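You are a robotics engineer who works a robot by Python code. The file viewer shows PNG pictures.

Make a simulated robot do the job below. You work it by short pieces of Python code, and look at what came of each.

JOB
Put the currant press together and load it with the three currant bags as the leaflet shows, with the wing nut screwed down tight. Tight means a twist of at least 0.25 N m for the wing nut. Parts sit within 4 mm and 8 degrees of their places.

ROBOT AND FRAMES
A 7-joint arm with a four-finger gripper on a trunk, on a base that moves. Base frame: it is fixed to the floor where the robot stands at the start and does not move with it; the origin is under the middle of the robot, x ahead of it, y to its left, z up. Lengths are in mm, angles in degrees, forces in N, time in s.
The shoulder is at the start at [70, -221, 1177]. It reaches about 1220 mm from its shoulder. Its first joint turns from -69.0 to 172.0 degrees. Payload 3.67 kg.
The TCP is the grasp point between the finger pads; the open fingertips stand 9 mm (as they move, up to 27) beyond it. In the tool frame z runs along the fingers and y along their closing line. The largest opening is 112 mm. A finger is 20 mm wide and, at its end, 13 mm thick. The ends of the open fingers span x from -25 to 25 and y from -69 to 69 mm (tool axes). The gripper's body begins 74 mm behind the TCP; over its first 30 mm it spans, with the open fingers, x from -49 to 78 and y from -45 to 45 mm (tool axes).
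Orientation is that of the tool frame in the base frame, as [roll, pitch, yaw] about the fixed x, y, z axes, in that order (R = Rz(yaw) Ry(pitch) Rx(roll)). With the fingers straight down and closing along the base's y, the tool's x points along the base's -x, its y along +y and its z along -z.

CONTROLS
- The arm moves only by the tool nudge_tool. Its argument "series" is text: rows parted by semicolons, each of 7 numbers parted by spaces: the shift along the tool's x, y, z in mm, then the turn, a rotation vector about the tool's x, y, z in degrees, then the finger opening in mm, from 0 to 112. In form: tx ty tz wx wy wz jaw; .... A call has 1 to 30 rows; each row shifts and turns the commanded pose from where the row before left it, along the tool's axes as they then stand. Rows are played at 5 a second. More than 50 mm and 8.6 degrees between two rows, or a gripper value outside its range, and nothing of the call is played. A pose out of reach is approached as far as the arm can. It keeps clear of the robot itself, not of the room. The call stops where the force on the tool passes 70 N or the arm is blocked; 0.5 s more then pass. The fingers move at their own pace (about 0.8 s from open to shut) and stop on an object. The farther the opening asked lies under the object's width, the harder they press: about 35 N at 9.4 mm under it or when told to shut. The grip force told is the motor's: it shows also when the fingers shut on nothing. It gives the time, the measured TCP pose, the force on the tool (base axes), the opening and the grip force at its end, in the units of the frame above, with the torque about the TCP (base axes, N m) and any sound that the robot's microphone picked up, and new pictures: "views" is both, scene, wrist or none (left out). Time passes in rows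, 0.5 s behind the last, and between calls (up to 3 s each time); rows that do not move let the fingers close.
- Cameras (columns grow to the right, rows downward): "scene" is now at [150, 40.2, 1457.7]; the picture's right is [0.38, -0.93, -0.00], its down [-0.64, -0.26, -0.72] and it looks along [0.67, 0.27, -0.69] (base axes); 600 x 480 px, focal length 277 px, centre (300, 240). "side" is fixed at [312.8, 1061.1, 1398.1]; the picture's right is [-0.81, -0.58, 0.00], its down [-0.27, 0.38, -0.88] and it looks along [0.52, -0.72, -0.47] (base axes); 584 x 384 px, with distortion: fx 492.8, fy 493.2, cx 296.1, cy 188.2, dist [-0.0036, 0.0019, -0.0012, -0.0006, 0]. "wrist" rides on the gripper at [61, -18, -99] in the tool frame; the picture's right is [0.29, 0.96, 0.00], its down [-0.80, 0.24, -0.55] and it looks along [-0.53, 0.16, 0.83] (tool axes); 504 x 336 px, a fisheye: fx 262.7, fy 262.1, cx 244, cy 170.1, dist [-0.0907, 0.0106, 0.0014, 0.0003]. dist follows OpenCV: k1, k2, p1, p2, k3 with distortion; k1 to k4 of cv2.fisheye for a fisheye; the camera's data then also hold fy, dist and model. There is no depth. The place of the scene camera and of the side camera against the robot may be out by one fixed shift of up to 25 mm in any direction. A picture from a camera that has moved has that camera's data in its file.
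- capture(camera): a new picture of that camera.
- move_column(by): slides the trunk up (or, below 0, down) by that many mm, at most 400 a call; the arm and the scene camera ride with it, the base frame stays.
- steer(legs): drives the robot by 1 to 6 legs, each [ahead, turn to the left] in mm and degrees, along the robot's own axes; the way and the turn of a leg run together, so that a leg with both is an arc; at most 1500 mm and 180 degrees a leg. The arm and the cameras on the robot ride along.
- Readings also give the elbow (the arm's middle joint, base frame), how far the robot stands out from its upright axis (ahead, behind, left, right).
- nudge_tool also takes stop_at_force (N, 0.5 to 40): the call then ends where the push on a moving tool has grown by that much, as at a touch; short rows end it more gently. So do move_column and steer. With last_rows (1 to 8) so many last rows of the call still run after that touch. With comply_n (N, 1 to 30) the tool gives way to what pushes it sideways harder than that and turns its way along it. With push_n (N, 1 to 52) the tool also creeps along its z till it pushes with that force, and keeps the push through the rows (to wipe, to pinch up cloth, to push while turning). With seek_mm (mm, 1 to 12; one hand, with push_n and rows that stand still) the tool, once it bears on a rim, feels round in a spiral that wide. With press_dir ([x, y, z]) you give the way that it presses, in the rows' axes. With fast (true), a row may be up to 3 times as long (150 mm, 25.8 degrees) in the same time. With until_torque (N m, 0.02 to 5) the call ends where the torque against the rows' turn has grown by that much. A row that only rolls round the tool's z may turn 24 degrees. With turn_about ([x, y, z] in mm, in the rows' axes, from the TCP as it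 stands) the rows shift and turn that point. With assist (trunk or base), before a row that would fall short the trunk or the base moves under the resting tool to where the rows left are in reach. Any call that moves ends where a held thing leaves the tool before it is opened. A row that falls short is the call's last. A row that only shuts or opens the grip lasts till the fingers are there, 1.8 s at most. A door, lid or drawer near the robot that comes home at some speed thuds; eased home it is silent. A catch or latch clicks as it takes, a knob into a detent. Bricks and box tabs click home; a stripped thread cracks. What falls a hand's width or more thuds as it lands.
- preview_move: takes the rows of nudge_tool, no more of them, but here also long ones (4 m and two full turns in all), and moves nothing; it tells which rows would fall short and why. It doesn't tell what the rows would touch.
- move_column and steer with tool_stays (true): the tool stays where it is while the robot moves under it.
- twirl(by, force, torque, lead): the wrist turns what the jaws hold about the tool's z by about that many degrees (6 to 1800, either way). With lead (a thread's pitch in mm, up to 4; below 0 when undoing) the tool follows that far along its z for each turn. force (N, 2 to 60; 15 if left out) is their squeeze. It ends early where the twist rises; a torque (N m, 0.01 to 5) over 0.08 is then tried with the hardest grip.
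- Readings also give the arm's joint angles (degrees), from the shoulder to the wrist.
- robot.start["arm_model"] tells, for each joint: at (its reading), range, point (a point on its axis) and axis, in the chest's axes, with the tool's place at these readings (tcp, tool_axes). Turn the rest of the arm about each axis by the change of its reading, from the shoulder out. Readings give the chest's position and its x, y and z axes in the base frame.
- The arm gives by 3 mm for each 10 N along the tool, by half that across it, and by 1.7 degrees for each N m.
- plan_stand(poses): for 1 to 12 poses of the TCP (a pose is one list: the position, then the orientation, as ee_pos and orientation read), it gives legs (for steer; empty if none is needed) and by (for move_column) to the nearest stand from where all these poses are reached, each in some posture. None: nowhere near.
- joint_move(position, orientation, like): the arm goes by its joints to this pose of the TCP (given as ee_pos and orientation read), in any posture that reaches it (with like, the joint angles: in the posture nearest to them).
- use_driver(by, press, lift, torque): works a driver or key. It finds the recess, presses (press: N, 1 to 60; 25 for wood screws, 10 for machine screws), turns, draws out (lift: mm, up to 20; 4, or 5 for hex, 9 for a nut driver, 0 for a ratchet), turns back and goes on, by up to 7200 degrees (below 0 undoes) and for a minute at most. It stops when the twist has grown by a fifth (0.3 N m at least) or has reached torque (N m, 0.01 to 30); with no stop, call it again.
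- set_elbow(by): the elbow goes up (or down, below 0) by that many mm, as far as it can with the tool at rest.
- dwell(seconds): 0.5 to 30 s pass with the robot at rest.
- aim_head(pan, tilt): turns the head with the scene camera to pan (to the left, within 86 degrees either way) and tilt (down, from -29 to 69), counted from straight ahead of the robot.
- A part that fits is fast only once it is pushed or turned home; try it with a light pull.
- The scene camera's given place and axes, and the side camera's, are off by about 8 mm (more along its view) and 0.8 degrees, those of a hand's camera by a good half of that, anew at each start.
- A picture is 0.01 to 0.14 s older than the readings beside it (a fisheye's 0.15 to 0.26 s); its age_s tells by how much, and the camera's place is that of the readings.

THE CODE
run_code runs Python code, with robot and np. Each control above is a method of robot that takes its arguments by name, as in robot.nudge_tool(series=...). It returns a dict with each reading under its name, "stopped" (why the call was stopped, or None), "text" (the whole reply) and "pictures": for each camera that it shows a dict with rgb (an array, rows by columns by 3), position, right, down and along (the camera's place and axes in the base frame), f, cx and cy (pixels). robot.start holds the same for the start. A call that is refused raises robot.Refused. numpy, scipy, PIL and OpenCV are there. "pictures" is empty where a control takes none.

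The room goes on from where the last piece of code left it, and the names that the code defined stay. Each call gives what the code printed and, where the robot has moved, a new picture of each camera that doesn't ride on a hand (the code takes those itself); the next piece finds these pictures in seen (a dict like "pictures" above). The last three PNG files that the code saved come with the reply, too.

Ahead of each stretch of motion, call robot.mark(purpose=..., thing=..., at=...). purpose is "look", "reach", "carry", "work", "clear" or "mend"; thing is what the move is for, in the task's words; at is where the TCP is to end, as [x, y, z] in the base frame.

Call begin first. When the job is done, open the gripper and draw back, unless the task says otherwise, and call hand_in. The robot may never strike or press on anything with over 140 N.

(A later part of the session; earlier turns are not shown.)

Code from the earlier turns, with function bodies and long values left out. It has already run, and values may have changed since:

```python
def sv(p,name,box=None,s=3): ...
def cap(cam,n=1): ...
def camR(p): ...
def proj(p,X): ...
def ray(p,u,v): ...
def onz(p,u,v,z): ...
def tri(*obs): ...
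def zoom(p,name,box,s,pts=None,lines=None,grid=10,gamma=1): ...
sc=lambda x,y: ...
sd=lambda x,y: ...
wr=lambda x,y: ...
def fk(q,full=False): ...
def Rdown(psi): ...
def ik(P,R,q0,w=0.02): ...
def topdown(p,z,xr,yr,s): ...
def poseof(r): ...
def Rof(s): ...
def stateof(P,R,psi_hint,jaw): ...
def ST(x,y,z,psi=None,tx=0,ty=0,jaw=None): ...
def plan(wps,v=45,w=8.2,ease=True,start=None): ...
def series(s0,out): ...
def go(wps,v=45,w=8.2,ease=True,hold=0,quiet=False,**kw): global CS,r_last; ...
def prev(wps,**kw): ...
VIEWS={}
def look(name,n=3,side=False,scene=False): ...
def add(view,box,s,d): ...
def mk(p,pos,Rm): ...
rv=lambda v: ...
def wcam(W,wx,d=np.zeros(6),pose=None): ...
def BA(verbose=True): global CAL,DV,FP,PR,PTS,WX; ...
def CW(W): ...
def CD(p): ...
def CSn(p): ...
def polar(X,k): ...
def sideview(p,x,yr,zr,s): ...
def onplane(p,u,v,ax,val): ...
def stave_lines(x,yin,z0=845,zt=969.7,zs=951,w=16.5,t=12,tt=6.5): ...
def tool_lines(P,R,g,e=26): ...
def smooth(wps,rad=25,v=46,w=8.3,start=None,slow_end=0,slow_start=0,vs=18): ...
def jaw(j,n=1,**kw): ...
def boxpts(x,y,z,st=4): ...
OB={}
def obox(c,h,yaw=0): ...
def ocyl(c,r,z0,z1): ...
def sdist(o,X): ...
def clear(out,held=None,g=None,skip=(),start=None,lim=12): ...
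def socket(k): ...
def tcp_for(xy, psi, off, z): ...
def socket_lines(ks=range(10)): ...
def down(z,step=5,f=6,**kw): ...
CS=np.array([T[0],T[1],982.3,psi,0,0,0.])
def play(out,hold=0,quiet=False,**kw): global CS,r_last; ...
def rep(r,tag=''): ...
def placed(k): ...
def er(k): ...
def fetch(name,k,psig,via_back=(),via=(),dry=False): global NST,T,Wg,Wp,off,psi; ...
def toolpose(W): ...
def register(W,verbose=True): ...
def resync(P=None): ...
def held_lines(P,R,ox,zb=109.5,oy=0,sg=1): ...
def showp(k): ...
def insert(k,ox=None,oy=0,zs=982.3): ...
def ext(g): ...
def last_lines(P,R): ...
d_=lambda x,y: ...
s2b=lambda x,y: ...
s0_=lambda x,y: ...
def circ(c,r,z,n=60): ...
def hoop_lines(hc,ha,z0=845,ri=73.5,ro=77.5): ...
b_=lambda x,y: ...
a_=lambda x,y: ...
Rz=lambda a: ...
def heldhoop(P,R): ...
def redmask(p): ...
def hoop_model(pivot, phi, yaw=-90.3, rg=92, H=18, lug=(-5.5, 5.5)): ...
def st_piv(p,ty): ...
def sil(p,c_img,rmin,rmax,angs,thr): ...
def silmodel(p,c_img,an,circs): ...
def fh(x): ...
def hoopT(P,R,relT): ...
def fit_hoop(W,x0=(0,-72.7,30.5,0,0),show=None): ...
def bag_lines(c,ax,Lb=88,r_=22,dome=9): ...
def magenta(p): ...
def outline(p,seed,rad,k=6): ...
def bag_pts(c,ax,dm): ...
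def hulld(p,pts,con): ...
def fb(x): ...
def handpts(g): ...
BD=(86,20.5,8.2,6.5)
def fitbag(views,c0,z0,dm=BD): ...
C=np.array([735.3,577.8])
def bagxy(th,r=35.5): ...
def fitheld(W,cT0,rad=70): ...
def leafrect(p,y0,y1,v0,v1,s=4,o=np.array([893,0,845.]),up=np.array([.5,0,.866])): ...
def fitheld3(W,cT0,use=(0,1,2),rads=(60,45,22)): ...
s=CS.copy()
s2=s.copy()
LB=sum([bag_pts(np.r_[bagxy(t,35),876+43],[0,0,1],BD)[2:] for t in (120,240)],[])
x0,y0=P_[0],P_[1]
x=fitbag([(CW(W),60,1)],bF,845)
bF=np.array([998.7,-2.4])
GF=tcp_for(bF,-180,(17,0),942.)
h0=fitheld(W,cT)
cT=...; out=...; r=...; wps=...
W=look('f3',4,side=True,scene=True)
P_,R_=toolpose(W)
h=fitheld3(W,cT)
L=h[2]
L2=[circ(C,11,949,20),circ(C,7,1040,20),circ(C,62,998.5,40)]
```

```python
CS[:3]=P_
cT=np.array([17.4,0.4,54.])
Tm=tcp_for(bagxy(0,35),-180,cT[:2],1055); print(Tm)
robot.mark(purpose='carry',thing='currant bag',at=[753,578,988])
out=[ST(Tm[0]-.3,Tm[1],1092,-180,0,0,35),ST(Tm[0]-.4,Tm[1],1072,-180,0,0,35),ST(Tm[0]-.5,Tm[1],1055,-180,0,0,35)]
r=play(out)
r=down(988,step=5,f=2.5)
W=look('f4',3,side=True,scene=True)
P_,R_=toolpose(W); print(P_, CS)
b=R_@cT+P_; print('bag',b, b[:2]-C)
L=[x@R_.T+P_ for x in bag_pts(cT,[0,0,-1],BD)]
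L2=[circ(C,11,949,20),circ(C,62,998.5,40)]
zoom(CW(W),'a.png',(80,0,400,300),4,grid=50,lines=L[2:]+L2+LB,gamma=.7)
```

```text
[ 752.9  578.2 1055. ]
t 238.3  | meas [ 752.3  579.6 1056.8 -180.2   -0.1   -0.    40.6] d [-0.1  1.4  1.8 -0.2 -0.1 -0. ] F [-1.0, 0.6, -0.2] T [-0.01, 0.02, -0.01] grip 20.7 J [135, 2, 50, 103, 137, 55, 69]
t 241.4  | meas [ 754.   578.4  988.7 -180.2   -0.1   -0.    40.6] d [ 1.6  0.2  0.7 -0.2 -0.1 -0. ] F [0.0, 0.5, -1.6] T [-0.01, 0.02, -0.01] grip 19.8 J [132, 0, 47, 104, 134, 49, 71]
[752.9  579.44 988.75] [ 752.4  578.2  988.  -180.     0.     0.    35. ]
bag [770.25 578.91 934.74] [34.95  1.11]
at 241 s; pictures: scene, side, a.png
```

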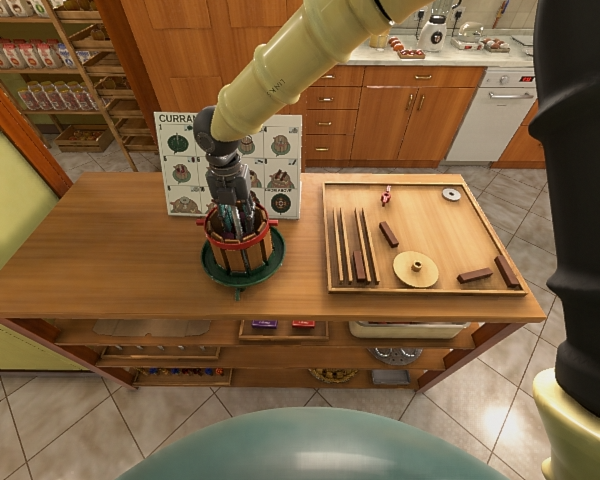

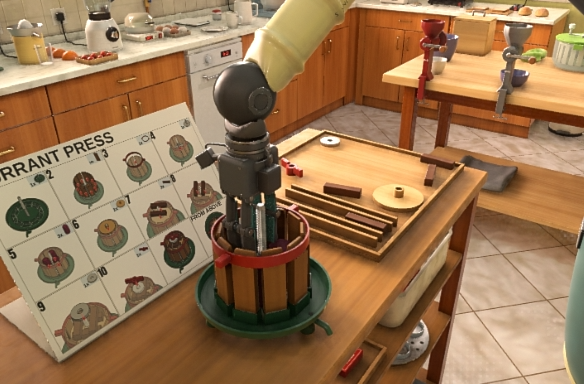

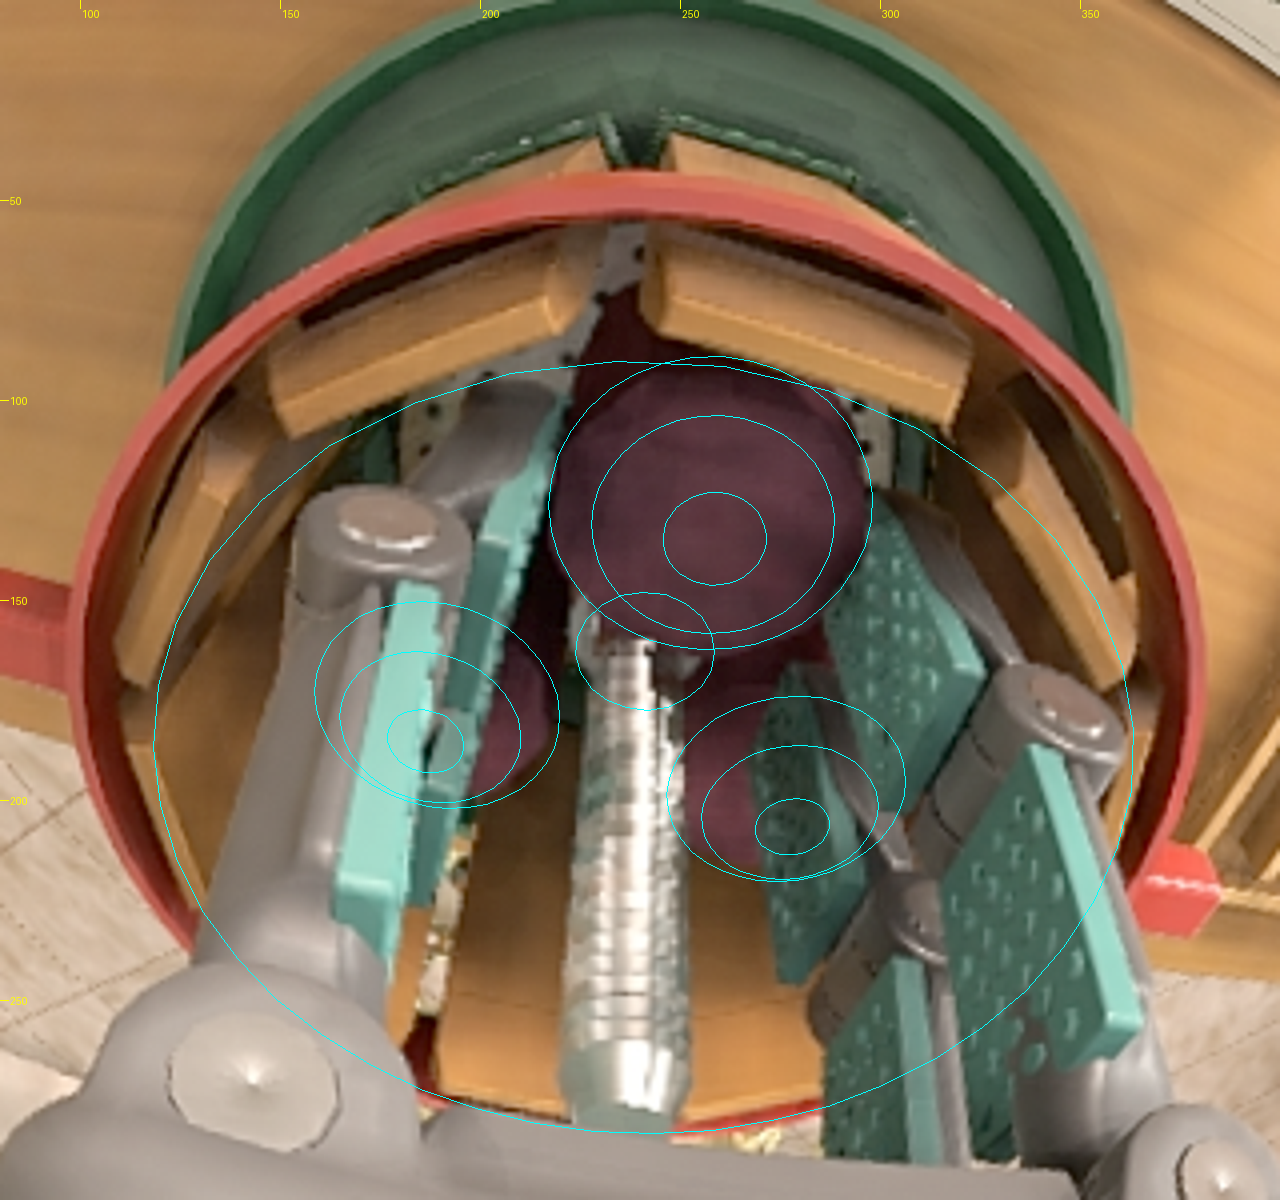

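```python
CS[:3]=P_
s=CS.copy(); s[2]-=1; s[1]-=.8
s2=s.copy(); s2[6]=45
r=play([s,s2],hold=1)
robot.mark(purpose='clear',thing='currant bag',at=[752,570,1085])
out=smooth([ST(s[0],s[1],1070,-180,0,0,45),ST(s[0]-6,s[1]-14,1092,-173,0,0,48)],rad=10,slow_start=10)
clear(out,skip=('bag1','bag2'),lim=8)
r=play(out,hold=1)
W=look('f5',4,side=True,scene=True)
P_,R_=toolpose(W); print(P_, CS)
LB=sum([bag_pts(np.r_[bagxy(t,35),876+43],[0,0,1],BD)[2:] for t in (0,120,240)],[])
L2=[circ(C,11,949,20),circ(C,62,998.5,40),circ(C,4.5,1040,20)]
zoom(CW(W),'a.png',(120,0,380,220),5,grid=50,lines=L2+LB,gamma=.7)
zoom(CSn(W['scene']),'b.png',(195,185,290,290),9,grid=50,lines=LB,gamma=.7)
zoom(CD(W['side']),'c.png',(200,180,340,330),7,grid=50,lines=LB,gamma=.7)
```

```text
t 242.3  | meas [ 753.5  578.1  988.5 -180.1   -0.     0.5   45.2] d [ 0.6 -0.5  0.7 -0.1 -0.   0.5] F [0.2, 0.4, -0.3] T [-0.03, 0.01, 0.05] grip 0.1 J [132, 0, 46, 104, 134, 49, 71]
rows 5 close: {('hand', 'S1'): (3.6, 0), ('hand', 'S9'): (4.5, 0)}
t 244.2  | meas [ 746.6  565.1 1093.3 -172.7   -0.     0.3   47.7] d [-0.3  0.5  1.3  0.3 -0.   0.3] F [-0.9, -0.6, -0.3] T [-0.01, 0.01, -0.01] grip 0.1 J [136, 6, 53, 104, 136, 59, 62]
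[ 746.5   564.18 1092.82] [ 746.9   564.64 1092.   -173.      0.      0.     48.  ]
at 244 s; pictures: scene, side, a.png, b.png, c.png
```

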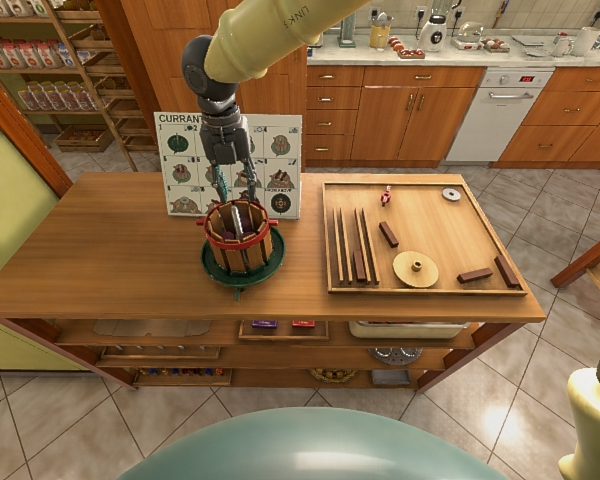

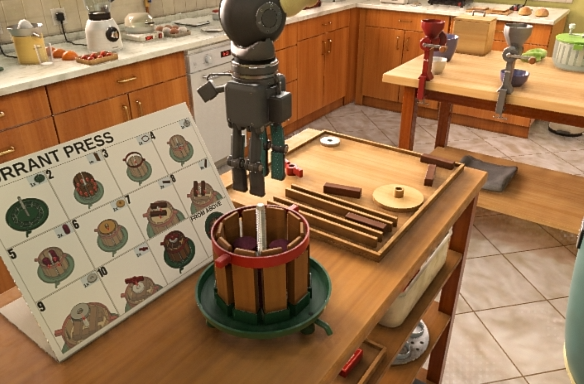

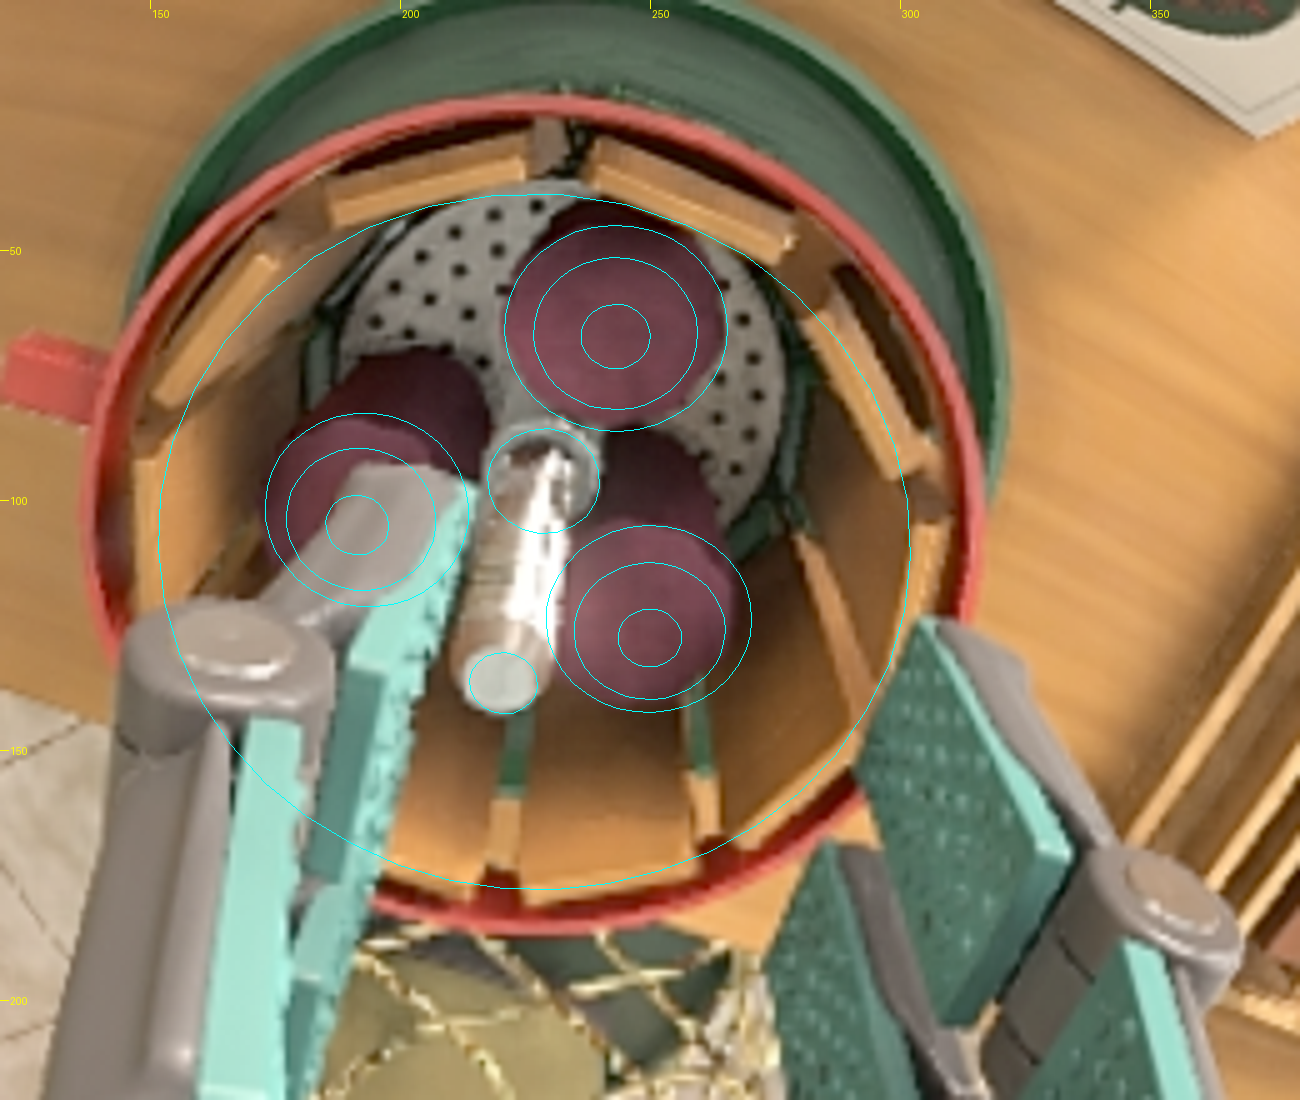

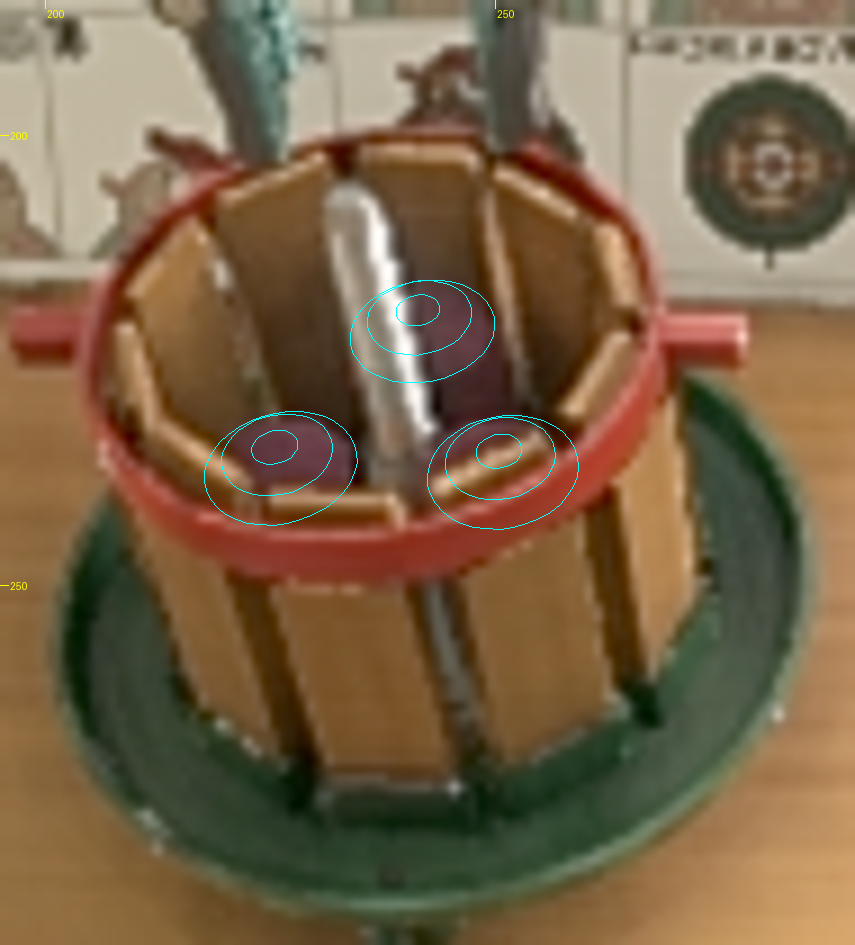

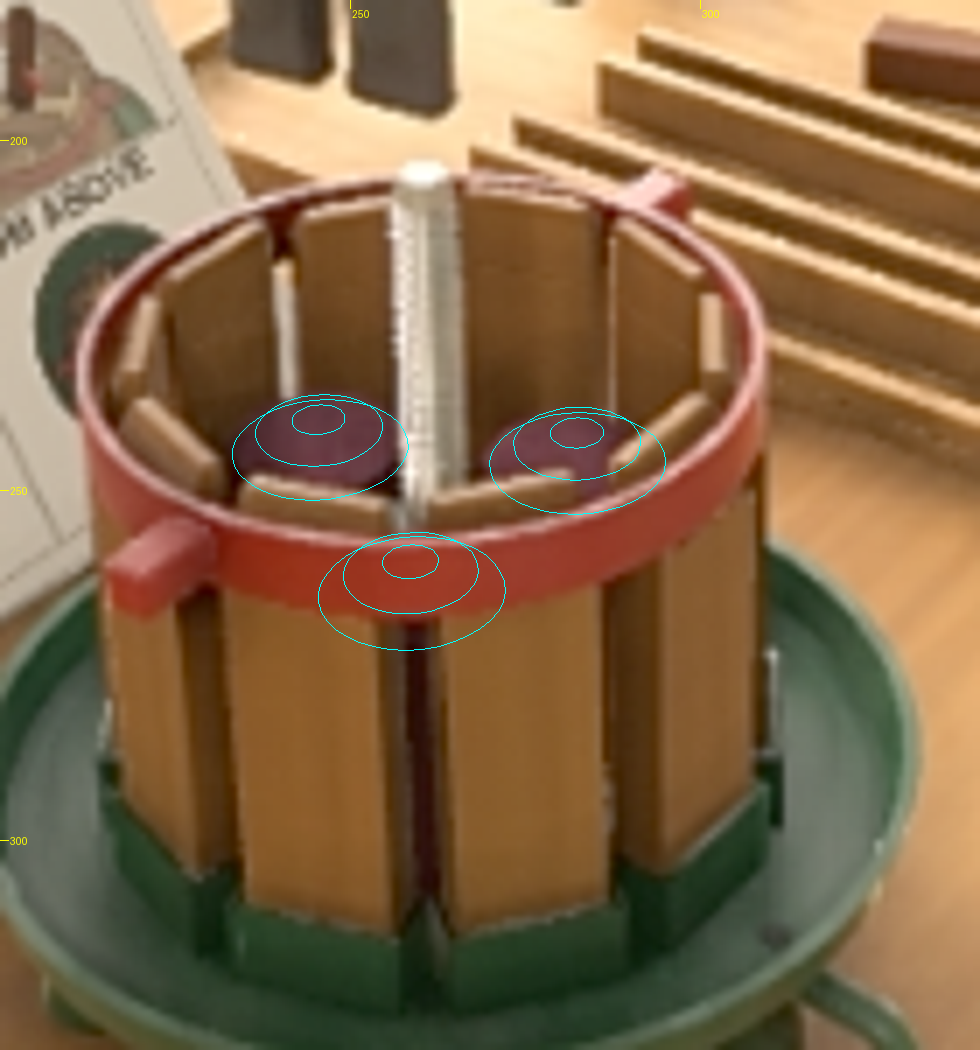

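```python
CS[:3]=P_
OB['bag3']=ocyl(bagxy(0,35),21,877,962)
hp=np.array([705.7,118.6])
wps=[ST(730,430,1085,-158,0,0,44),ST(hp[0],hp[1]+25,965,-122,0,0,40),ST(hp[0],hp[1],915,-120,0,0,40)]
out=smooth(wps,rad=26)
clear(out,lim=15)
robot.mark(purpose='reach',thing='wooden plate',at=[706,119,885])
r=play(out,hold=1)
W=look('pl0',4,side=True,scene=True)
P_,R_=toolpose(W); print(P_, CS)
L=[circ(hp,11,875,30),circ(hp,11,855,30),circ(hp,58.5,855,60),circ(hp,7.5,875,30)]
zoom(CW(W),'a.png',(0,0,504,336),2.6,grid=50,lines=L)
zoom(CW(W),'b.png',(190,80,300,190),10,grid=10,lines=L)
```

```text
rows 13 close: {}
t 247.4  | meas [ 705.9  118.7  914.7 -120.1   -0.2    0.2   40.5] d [ 0.2  0.1 -0.3 -0.1 -0.2  0.2] F [-0.1, 0.2, 0.1] T [0.04, -0.01, -0.02] grip 0.1 J [136, 54, 28, 127, 99, 57, -1]
[705.72 119.06 914.47] [ 705.7  118.6  915.  -120.     0.     0.    40. ]
at 247 s; pictures: scene, side, a.png, b.png
```

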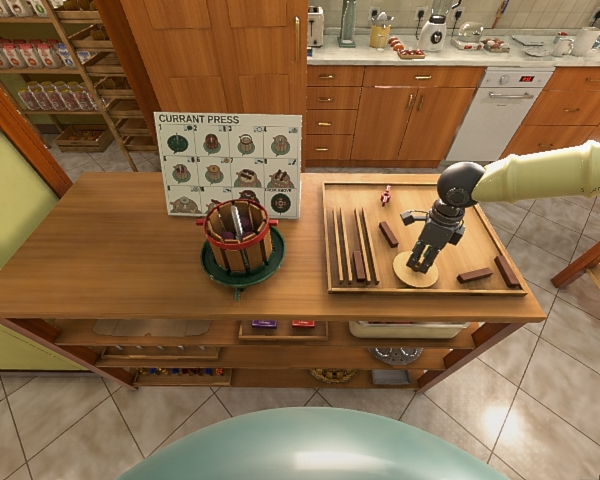

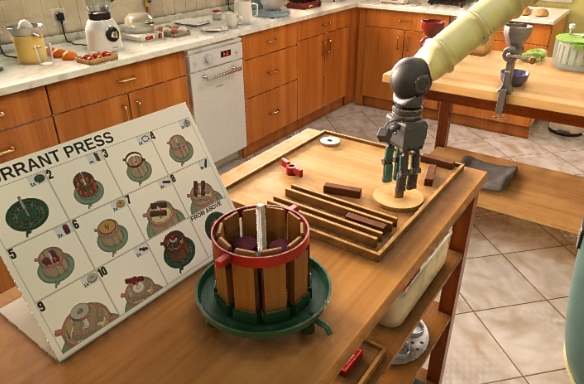

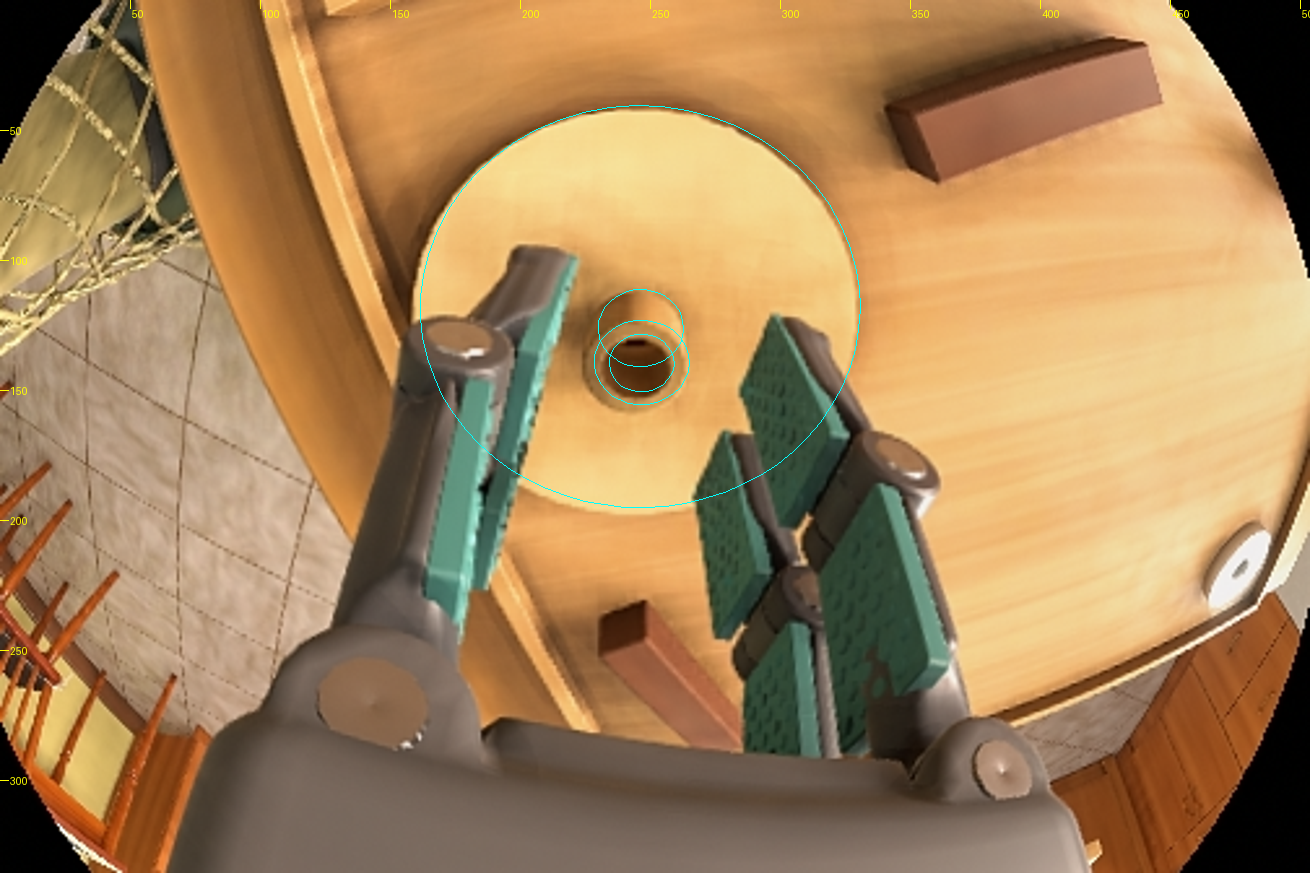

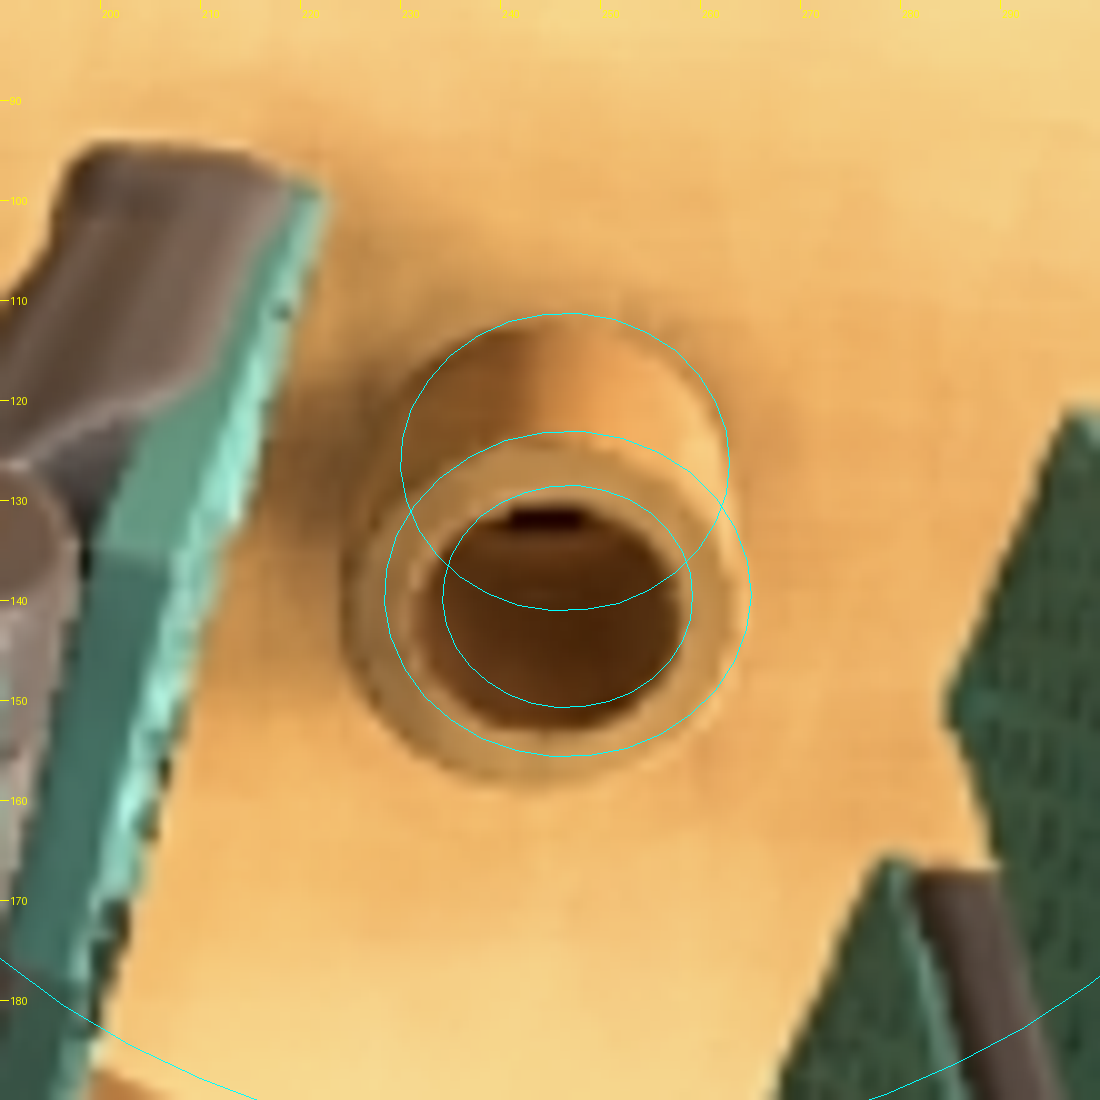

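```python
print(onz(CW(W),244.8,141.9,875), tri((CW(W),244.8,141.9),(CW(VIEWS['n0']),412.5/2.6,33/2.6)))
hp=onz(CW(W),244.8,141.9,875)[:2]
CS[:3]=P_
out=[ST(hp[0]-.2,hp[1],903,-120,0,0,38),ST(hp[0]-.4,hp[1],892,-120,0,0,34),ST(hp[0]-.5,hp[1],885.5,-120,0,0,30),ST(hp[0]-.5,hp[1],885.5,-120,0,0,0),ST(hp[0]-.5,hp[1],885.5,-120,0,0,0)]
r=play(out)
W=look('pl1',3); P_,R_=toolpose(W); print(P_)
zoom(CW(W),'a.png',(100,20,400,260),4,grid=50,lines=[circ(P_[:2],11,875,30),circ(P_[:2],58.5,855,60),circ(P_[:2],7.5,875,30)])
CS[:3]=P_
for k in ('plate','hub'): OB.pop(k)
robot.mark(purpose='carry',thing='wooden plate',at=[735,578,1002])
r=play([CS+[0,0,10,0,0,0,0],CS+[2,4,30,0,0,0,0]],hold=1)
W2=look('pl2',3,side=True,scene=True); P2,R2=toolpose(W2)
L=[circ(P2[:2],58.5,z+P2[2]-P_[2],60) for z in (845.5,855)]
zoom(CW(W2),'b.png',(100,20,400,260),4,grid=50,lines=L[1:])
zoom(CD(W2['side']),'c.png',(350,130,450,220),10,grid=50,lines=L)
```

```text
[704.22 117.54 875.  ] (array([704.68, 118.7 , 877.16]), [[0.3, -0.2], [-0.2, 0.2]])
t 248.9  | meas [ 705.9  119.   887.8 -120.2   -0.1    0.2   20.8] d [ 2.2  1.5  2.3 -0.2 -0.1  0.2] F [0.8, 0.1, 4.3] T [-0.02, 0.01, -0.11] grip 34.7 J [133, 53, 27, 127, 96, 55, 0]
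[705.07 118.98 887.3 ]
t 250.0  | meas [ 706.2  120.5  915.2 -120.    -0.2    0.3   20.4] d [-0.9 -2.5 -2.1 -0.  -0.2  0.3] F [0.9, 0.7, -1.5] T [0.0, 0.01, -0.01] grip 34.7 J [136, 53, 28, 127, 99, 57, -1]
at 250 s; pictures: scene, side, a.png, b.png, c.png
```

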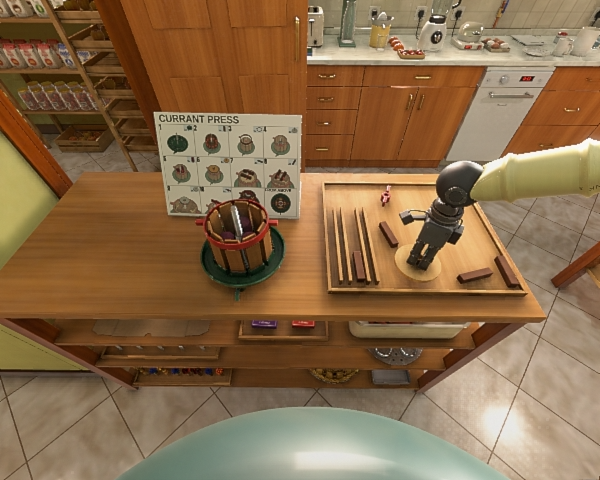

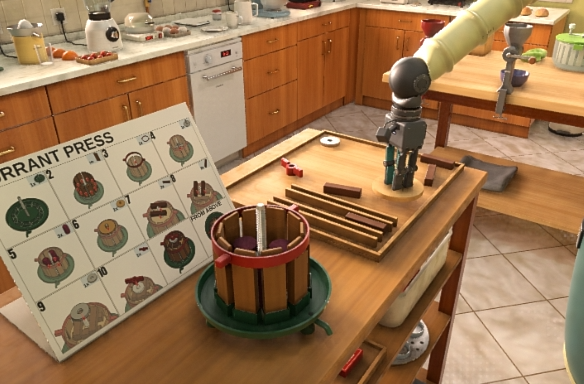

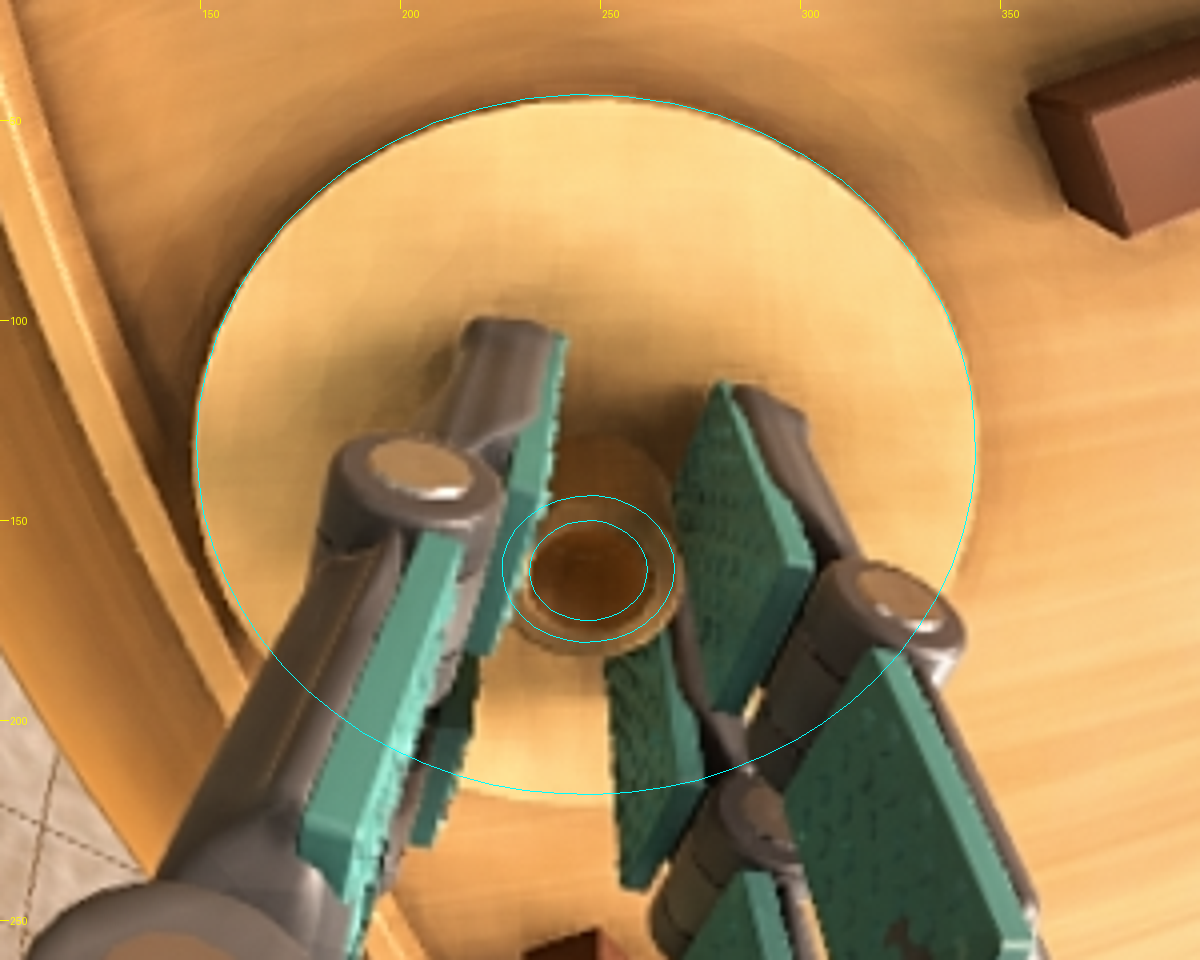

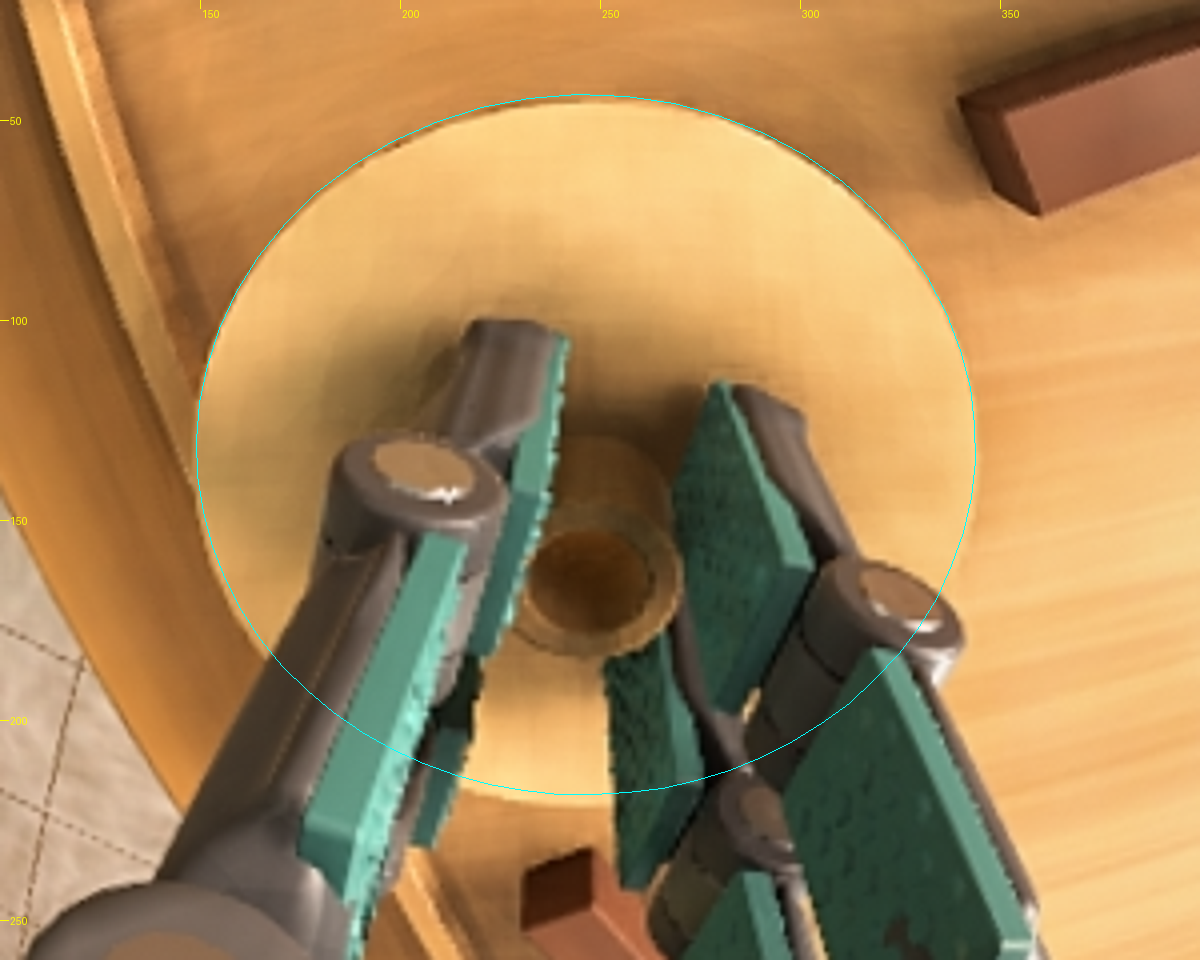

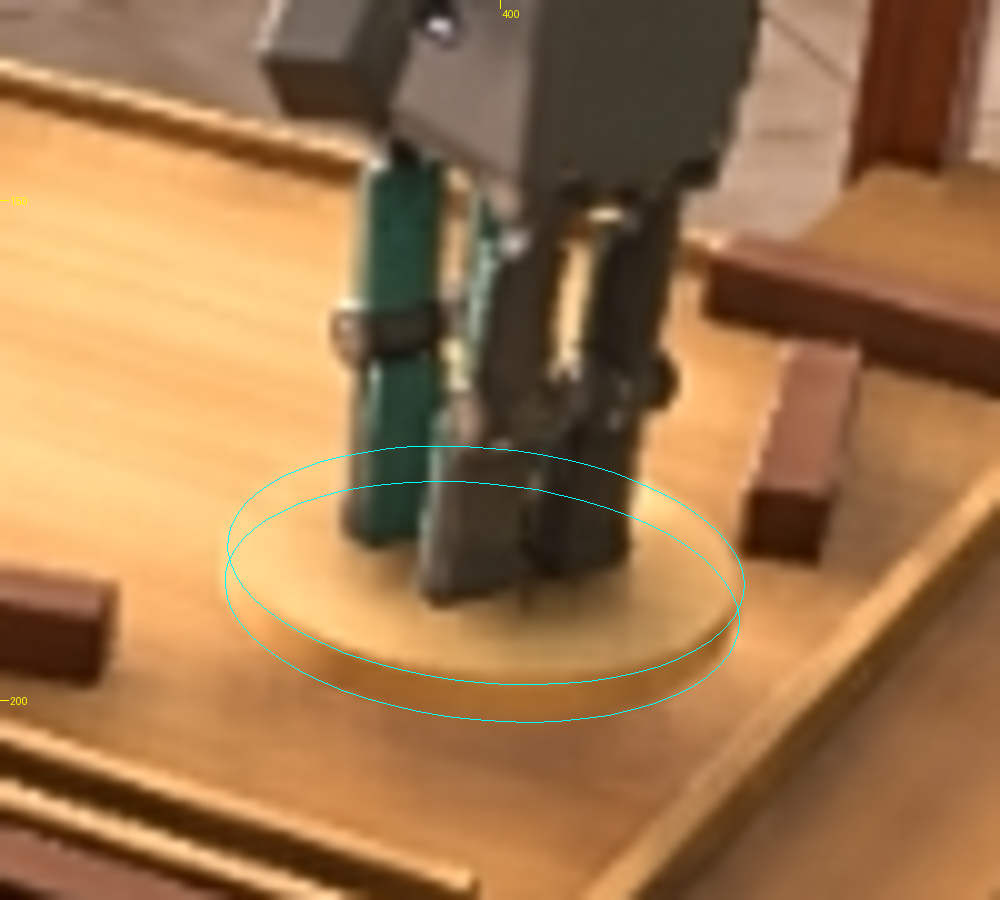

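```python
CS[:3]=P2
heldP=np.vstack([circ([0,0],59,z,40) for z in (30,42)]+[circ([0,0],r_,42,20) for r_ in (10,20,30,40,50)])
wps=[ST(712,170,990,-120,0,0,0),ST(730,430,1115,-120,0,0,0),ST(C[0],C[1]-6,1110,-120,0,0,0),ST(C[0],C[1],1090,-120,0,0,0)]
out=smooth(wps,rad=22); print(clear(out,held=heldP,g=21,lim=20))
r=play(out,hold=1)
W=look('pl3',4,side=True,scene=True); P_,R_=toolpose(W); print(P_,P_[:2]-C)
L=[circ([0,0],58.5,z,60)@R_.T+P_ for z in (30.5,42)]
L2=[circ(C,7,1030,20),circ(C,4.5,1040,20)]
zoom(CW(W),'a.png',(100,0,400,260),4,grid=50,lines=L[:1]+L2)
zoom(CD(W['side']),'b.png',(205,150,325,260),9,grid=50,lines=L+L2)
zoom(CSn(W['scene']),'c.png',(190,170,285,260),10,grid=50,lines=L+L2)
```

```text
rows 14 close: {('held', 'spindle'): (8.4, 13)}
8.4
t 253.4  | meas [ 734.4  579.4 1091.2 -120.    -0.3    0.3   20.4] d [-0.9  1.6  1.2 -0.  -0.3  0.3] F [-1.4, 0.5, -1.6] T [0.04, -0.01, -0.01] grip 35.3 J [132, 8, 58, 104, 130, 62, 16]
[ 733.71  579.54 1091.25] [-1.59  1.74]
at 253 s; pictures: scene, side, a.png, b.png, c.png
```

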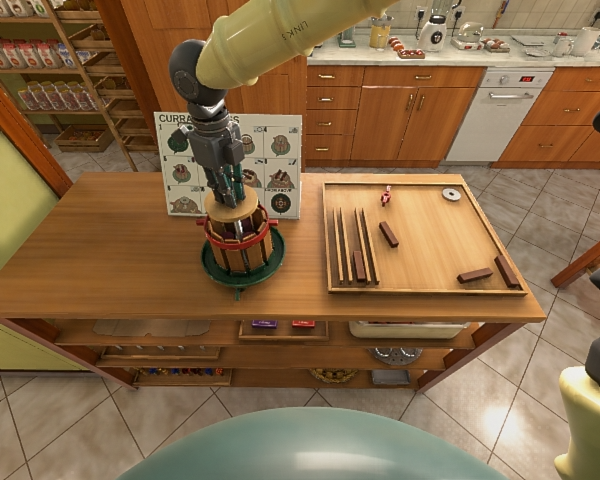

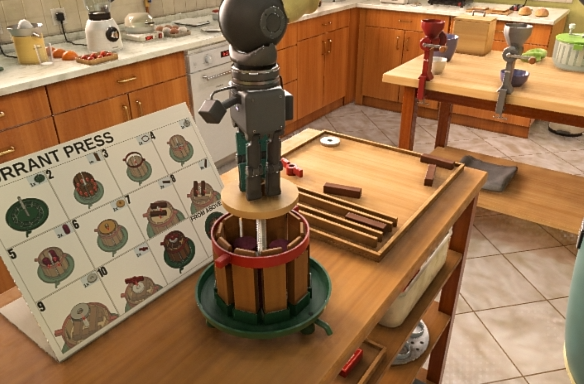

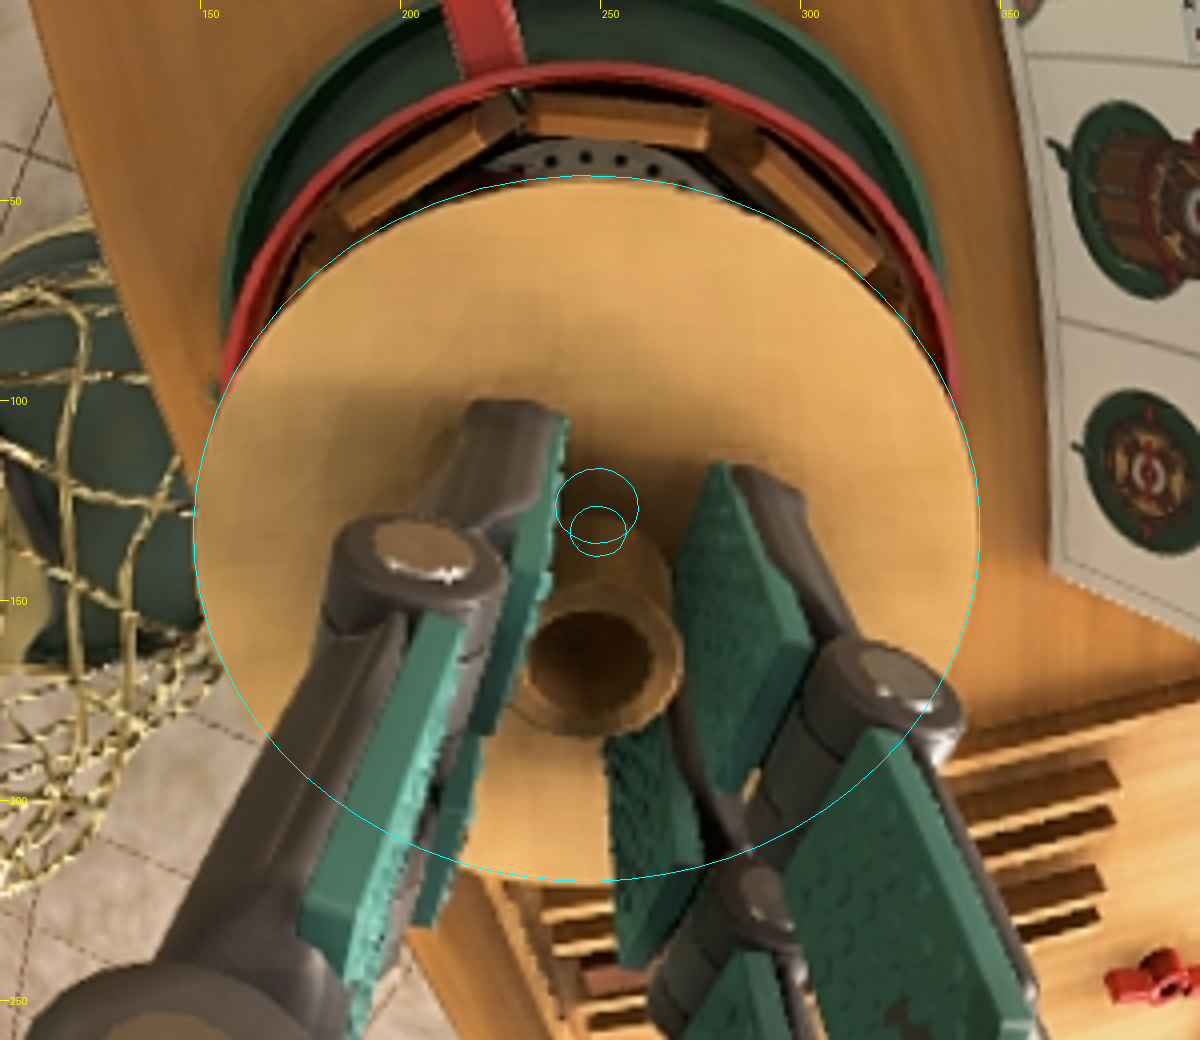

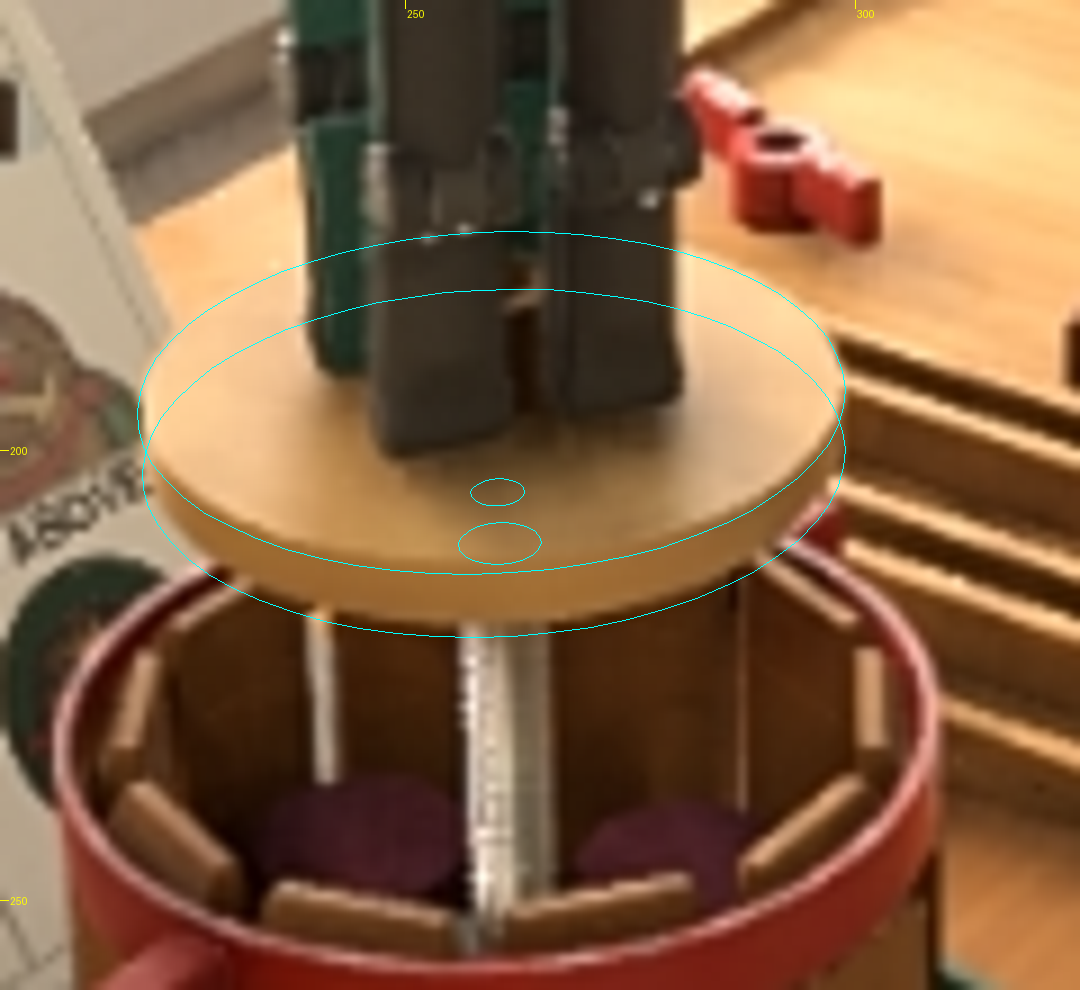

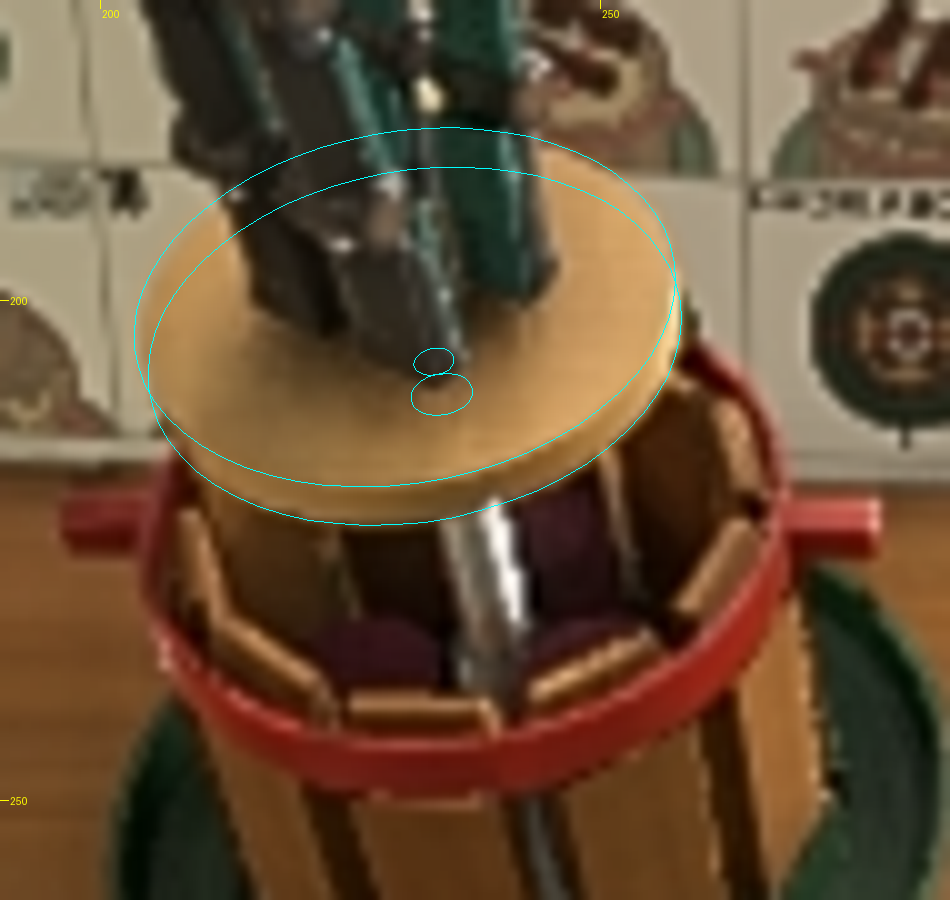

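```python
CS[:3]=P_
tx_,ty_=C[0]-.1,C[1]+.2
zs=[1088,1084,1080,1076,1072]+list(np.arange(1067,998,-5.))
out=[ST(tx_-(1088-z)*.012,ty_,z,-120,0,0,0) for z in zs]
robot.mark(purpose='carry',thing='wooden plate',at=[735,578,1003])
r=play(out,stop_at_force=4)
W=look('pl4',3,side=True,scene=True); P_,R_=toolpose(W); print(P_,P_[:2]-C)
L=[circ([0,0],58.5,z,60)@R_.T+P_ for z in (30.5,)]
zoom(CW(W),'a.png',(80,0,420,300),3.6,grid=50,lines=L)
zoom(CD(W['side']),'b.png',(205,170,325,290),9,grid=50,lines=L)
```

```text
t 257.5  | meas [ 737.2  576.1 1001.9 -120.    -0.2    0.3   20.4] d [ 3.  -1.9 -0.1 -0.  -0.2  0.3] F [-1.2, 0.9, -0.7] T [0.01, -0.02, -0.01] grip 34.4 J [128, 5, 54, 106, 125, 55, 19]
[ 736.31  577.28 1001.48] [ 1.01 -0.52]
at 258 s; pictures: scene, side, a.png, b.png
```

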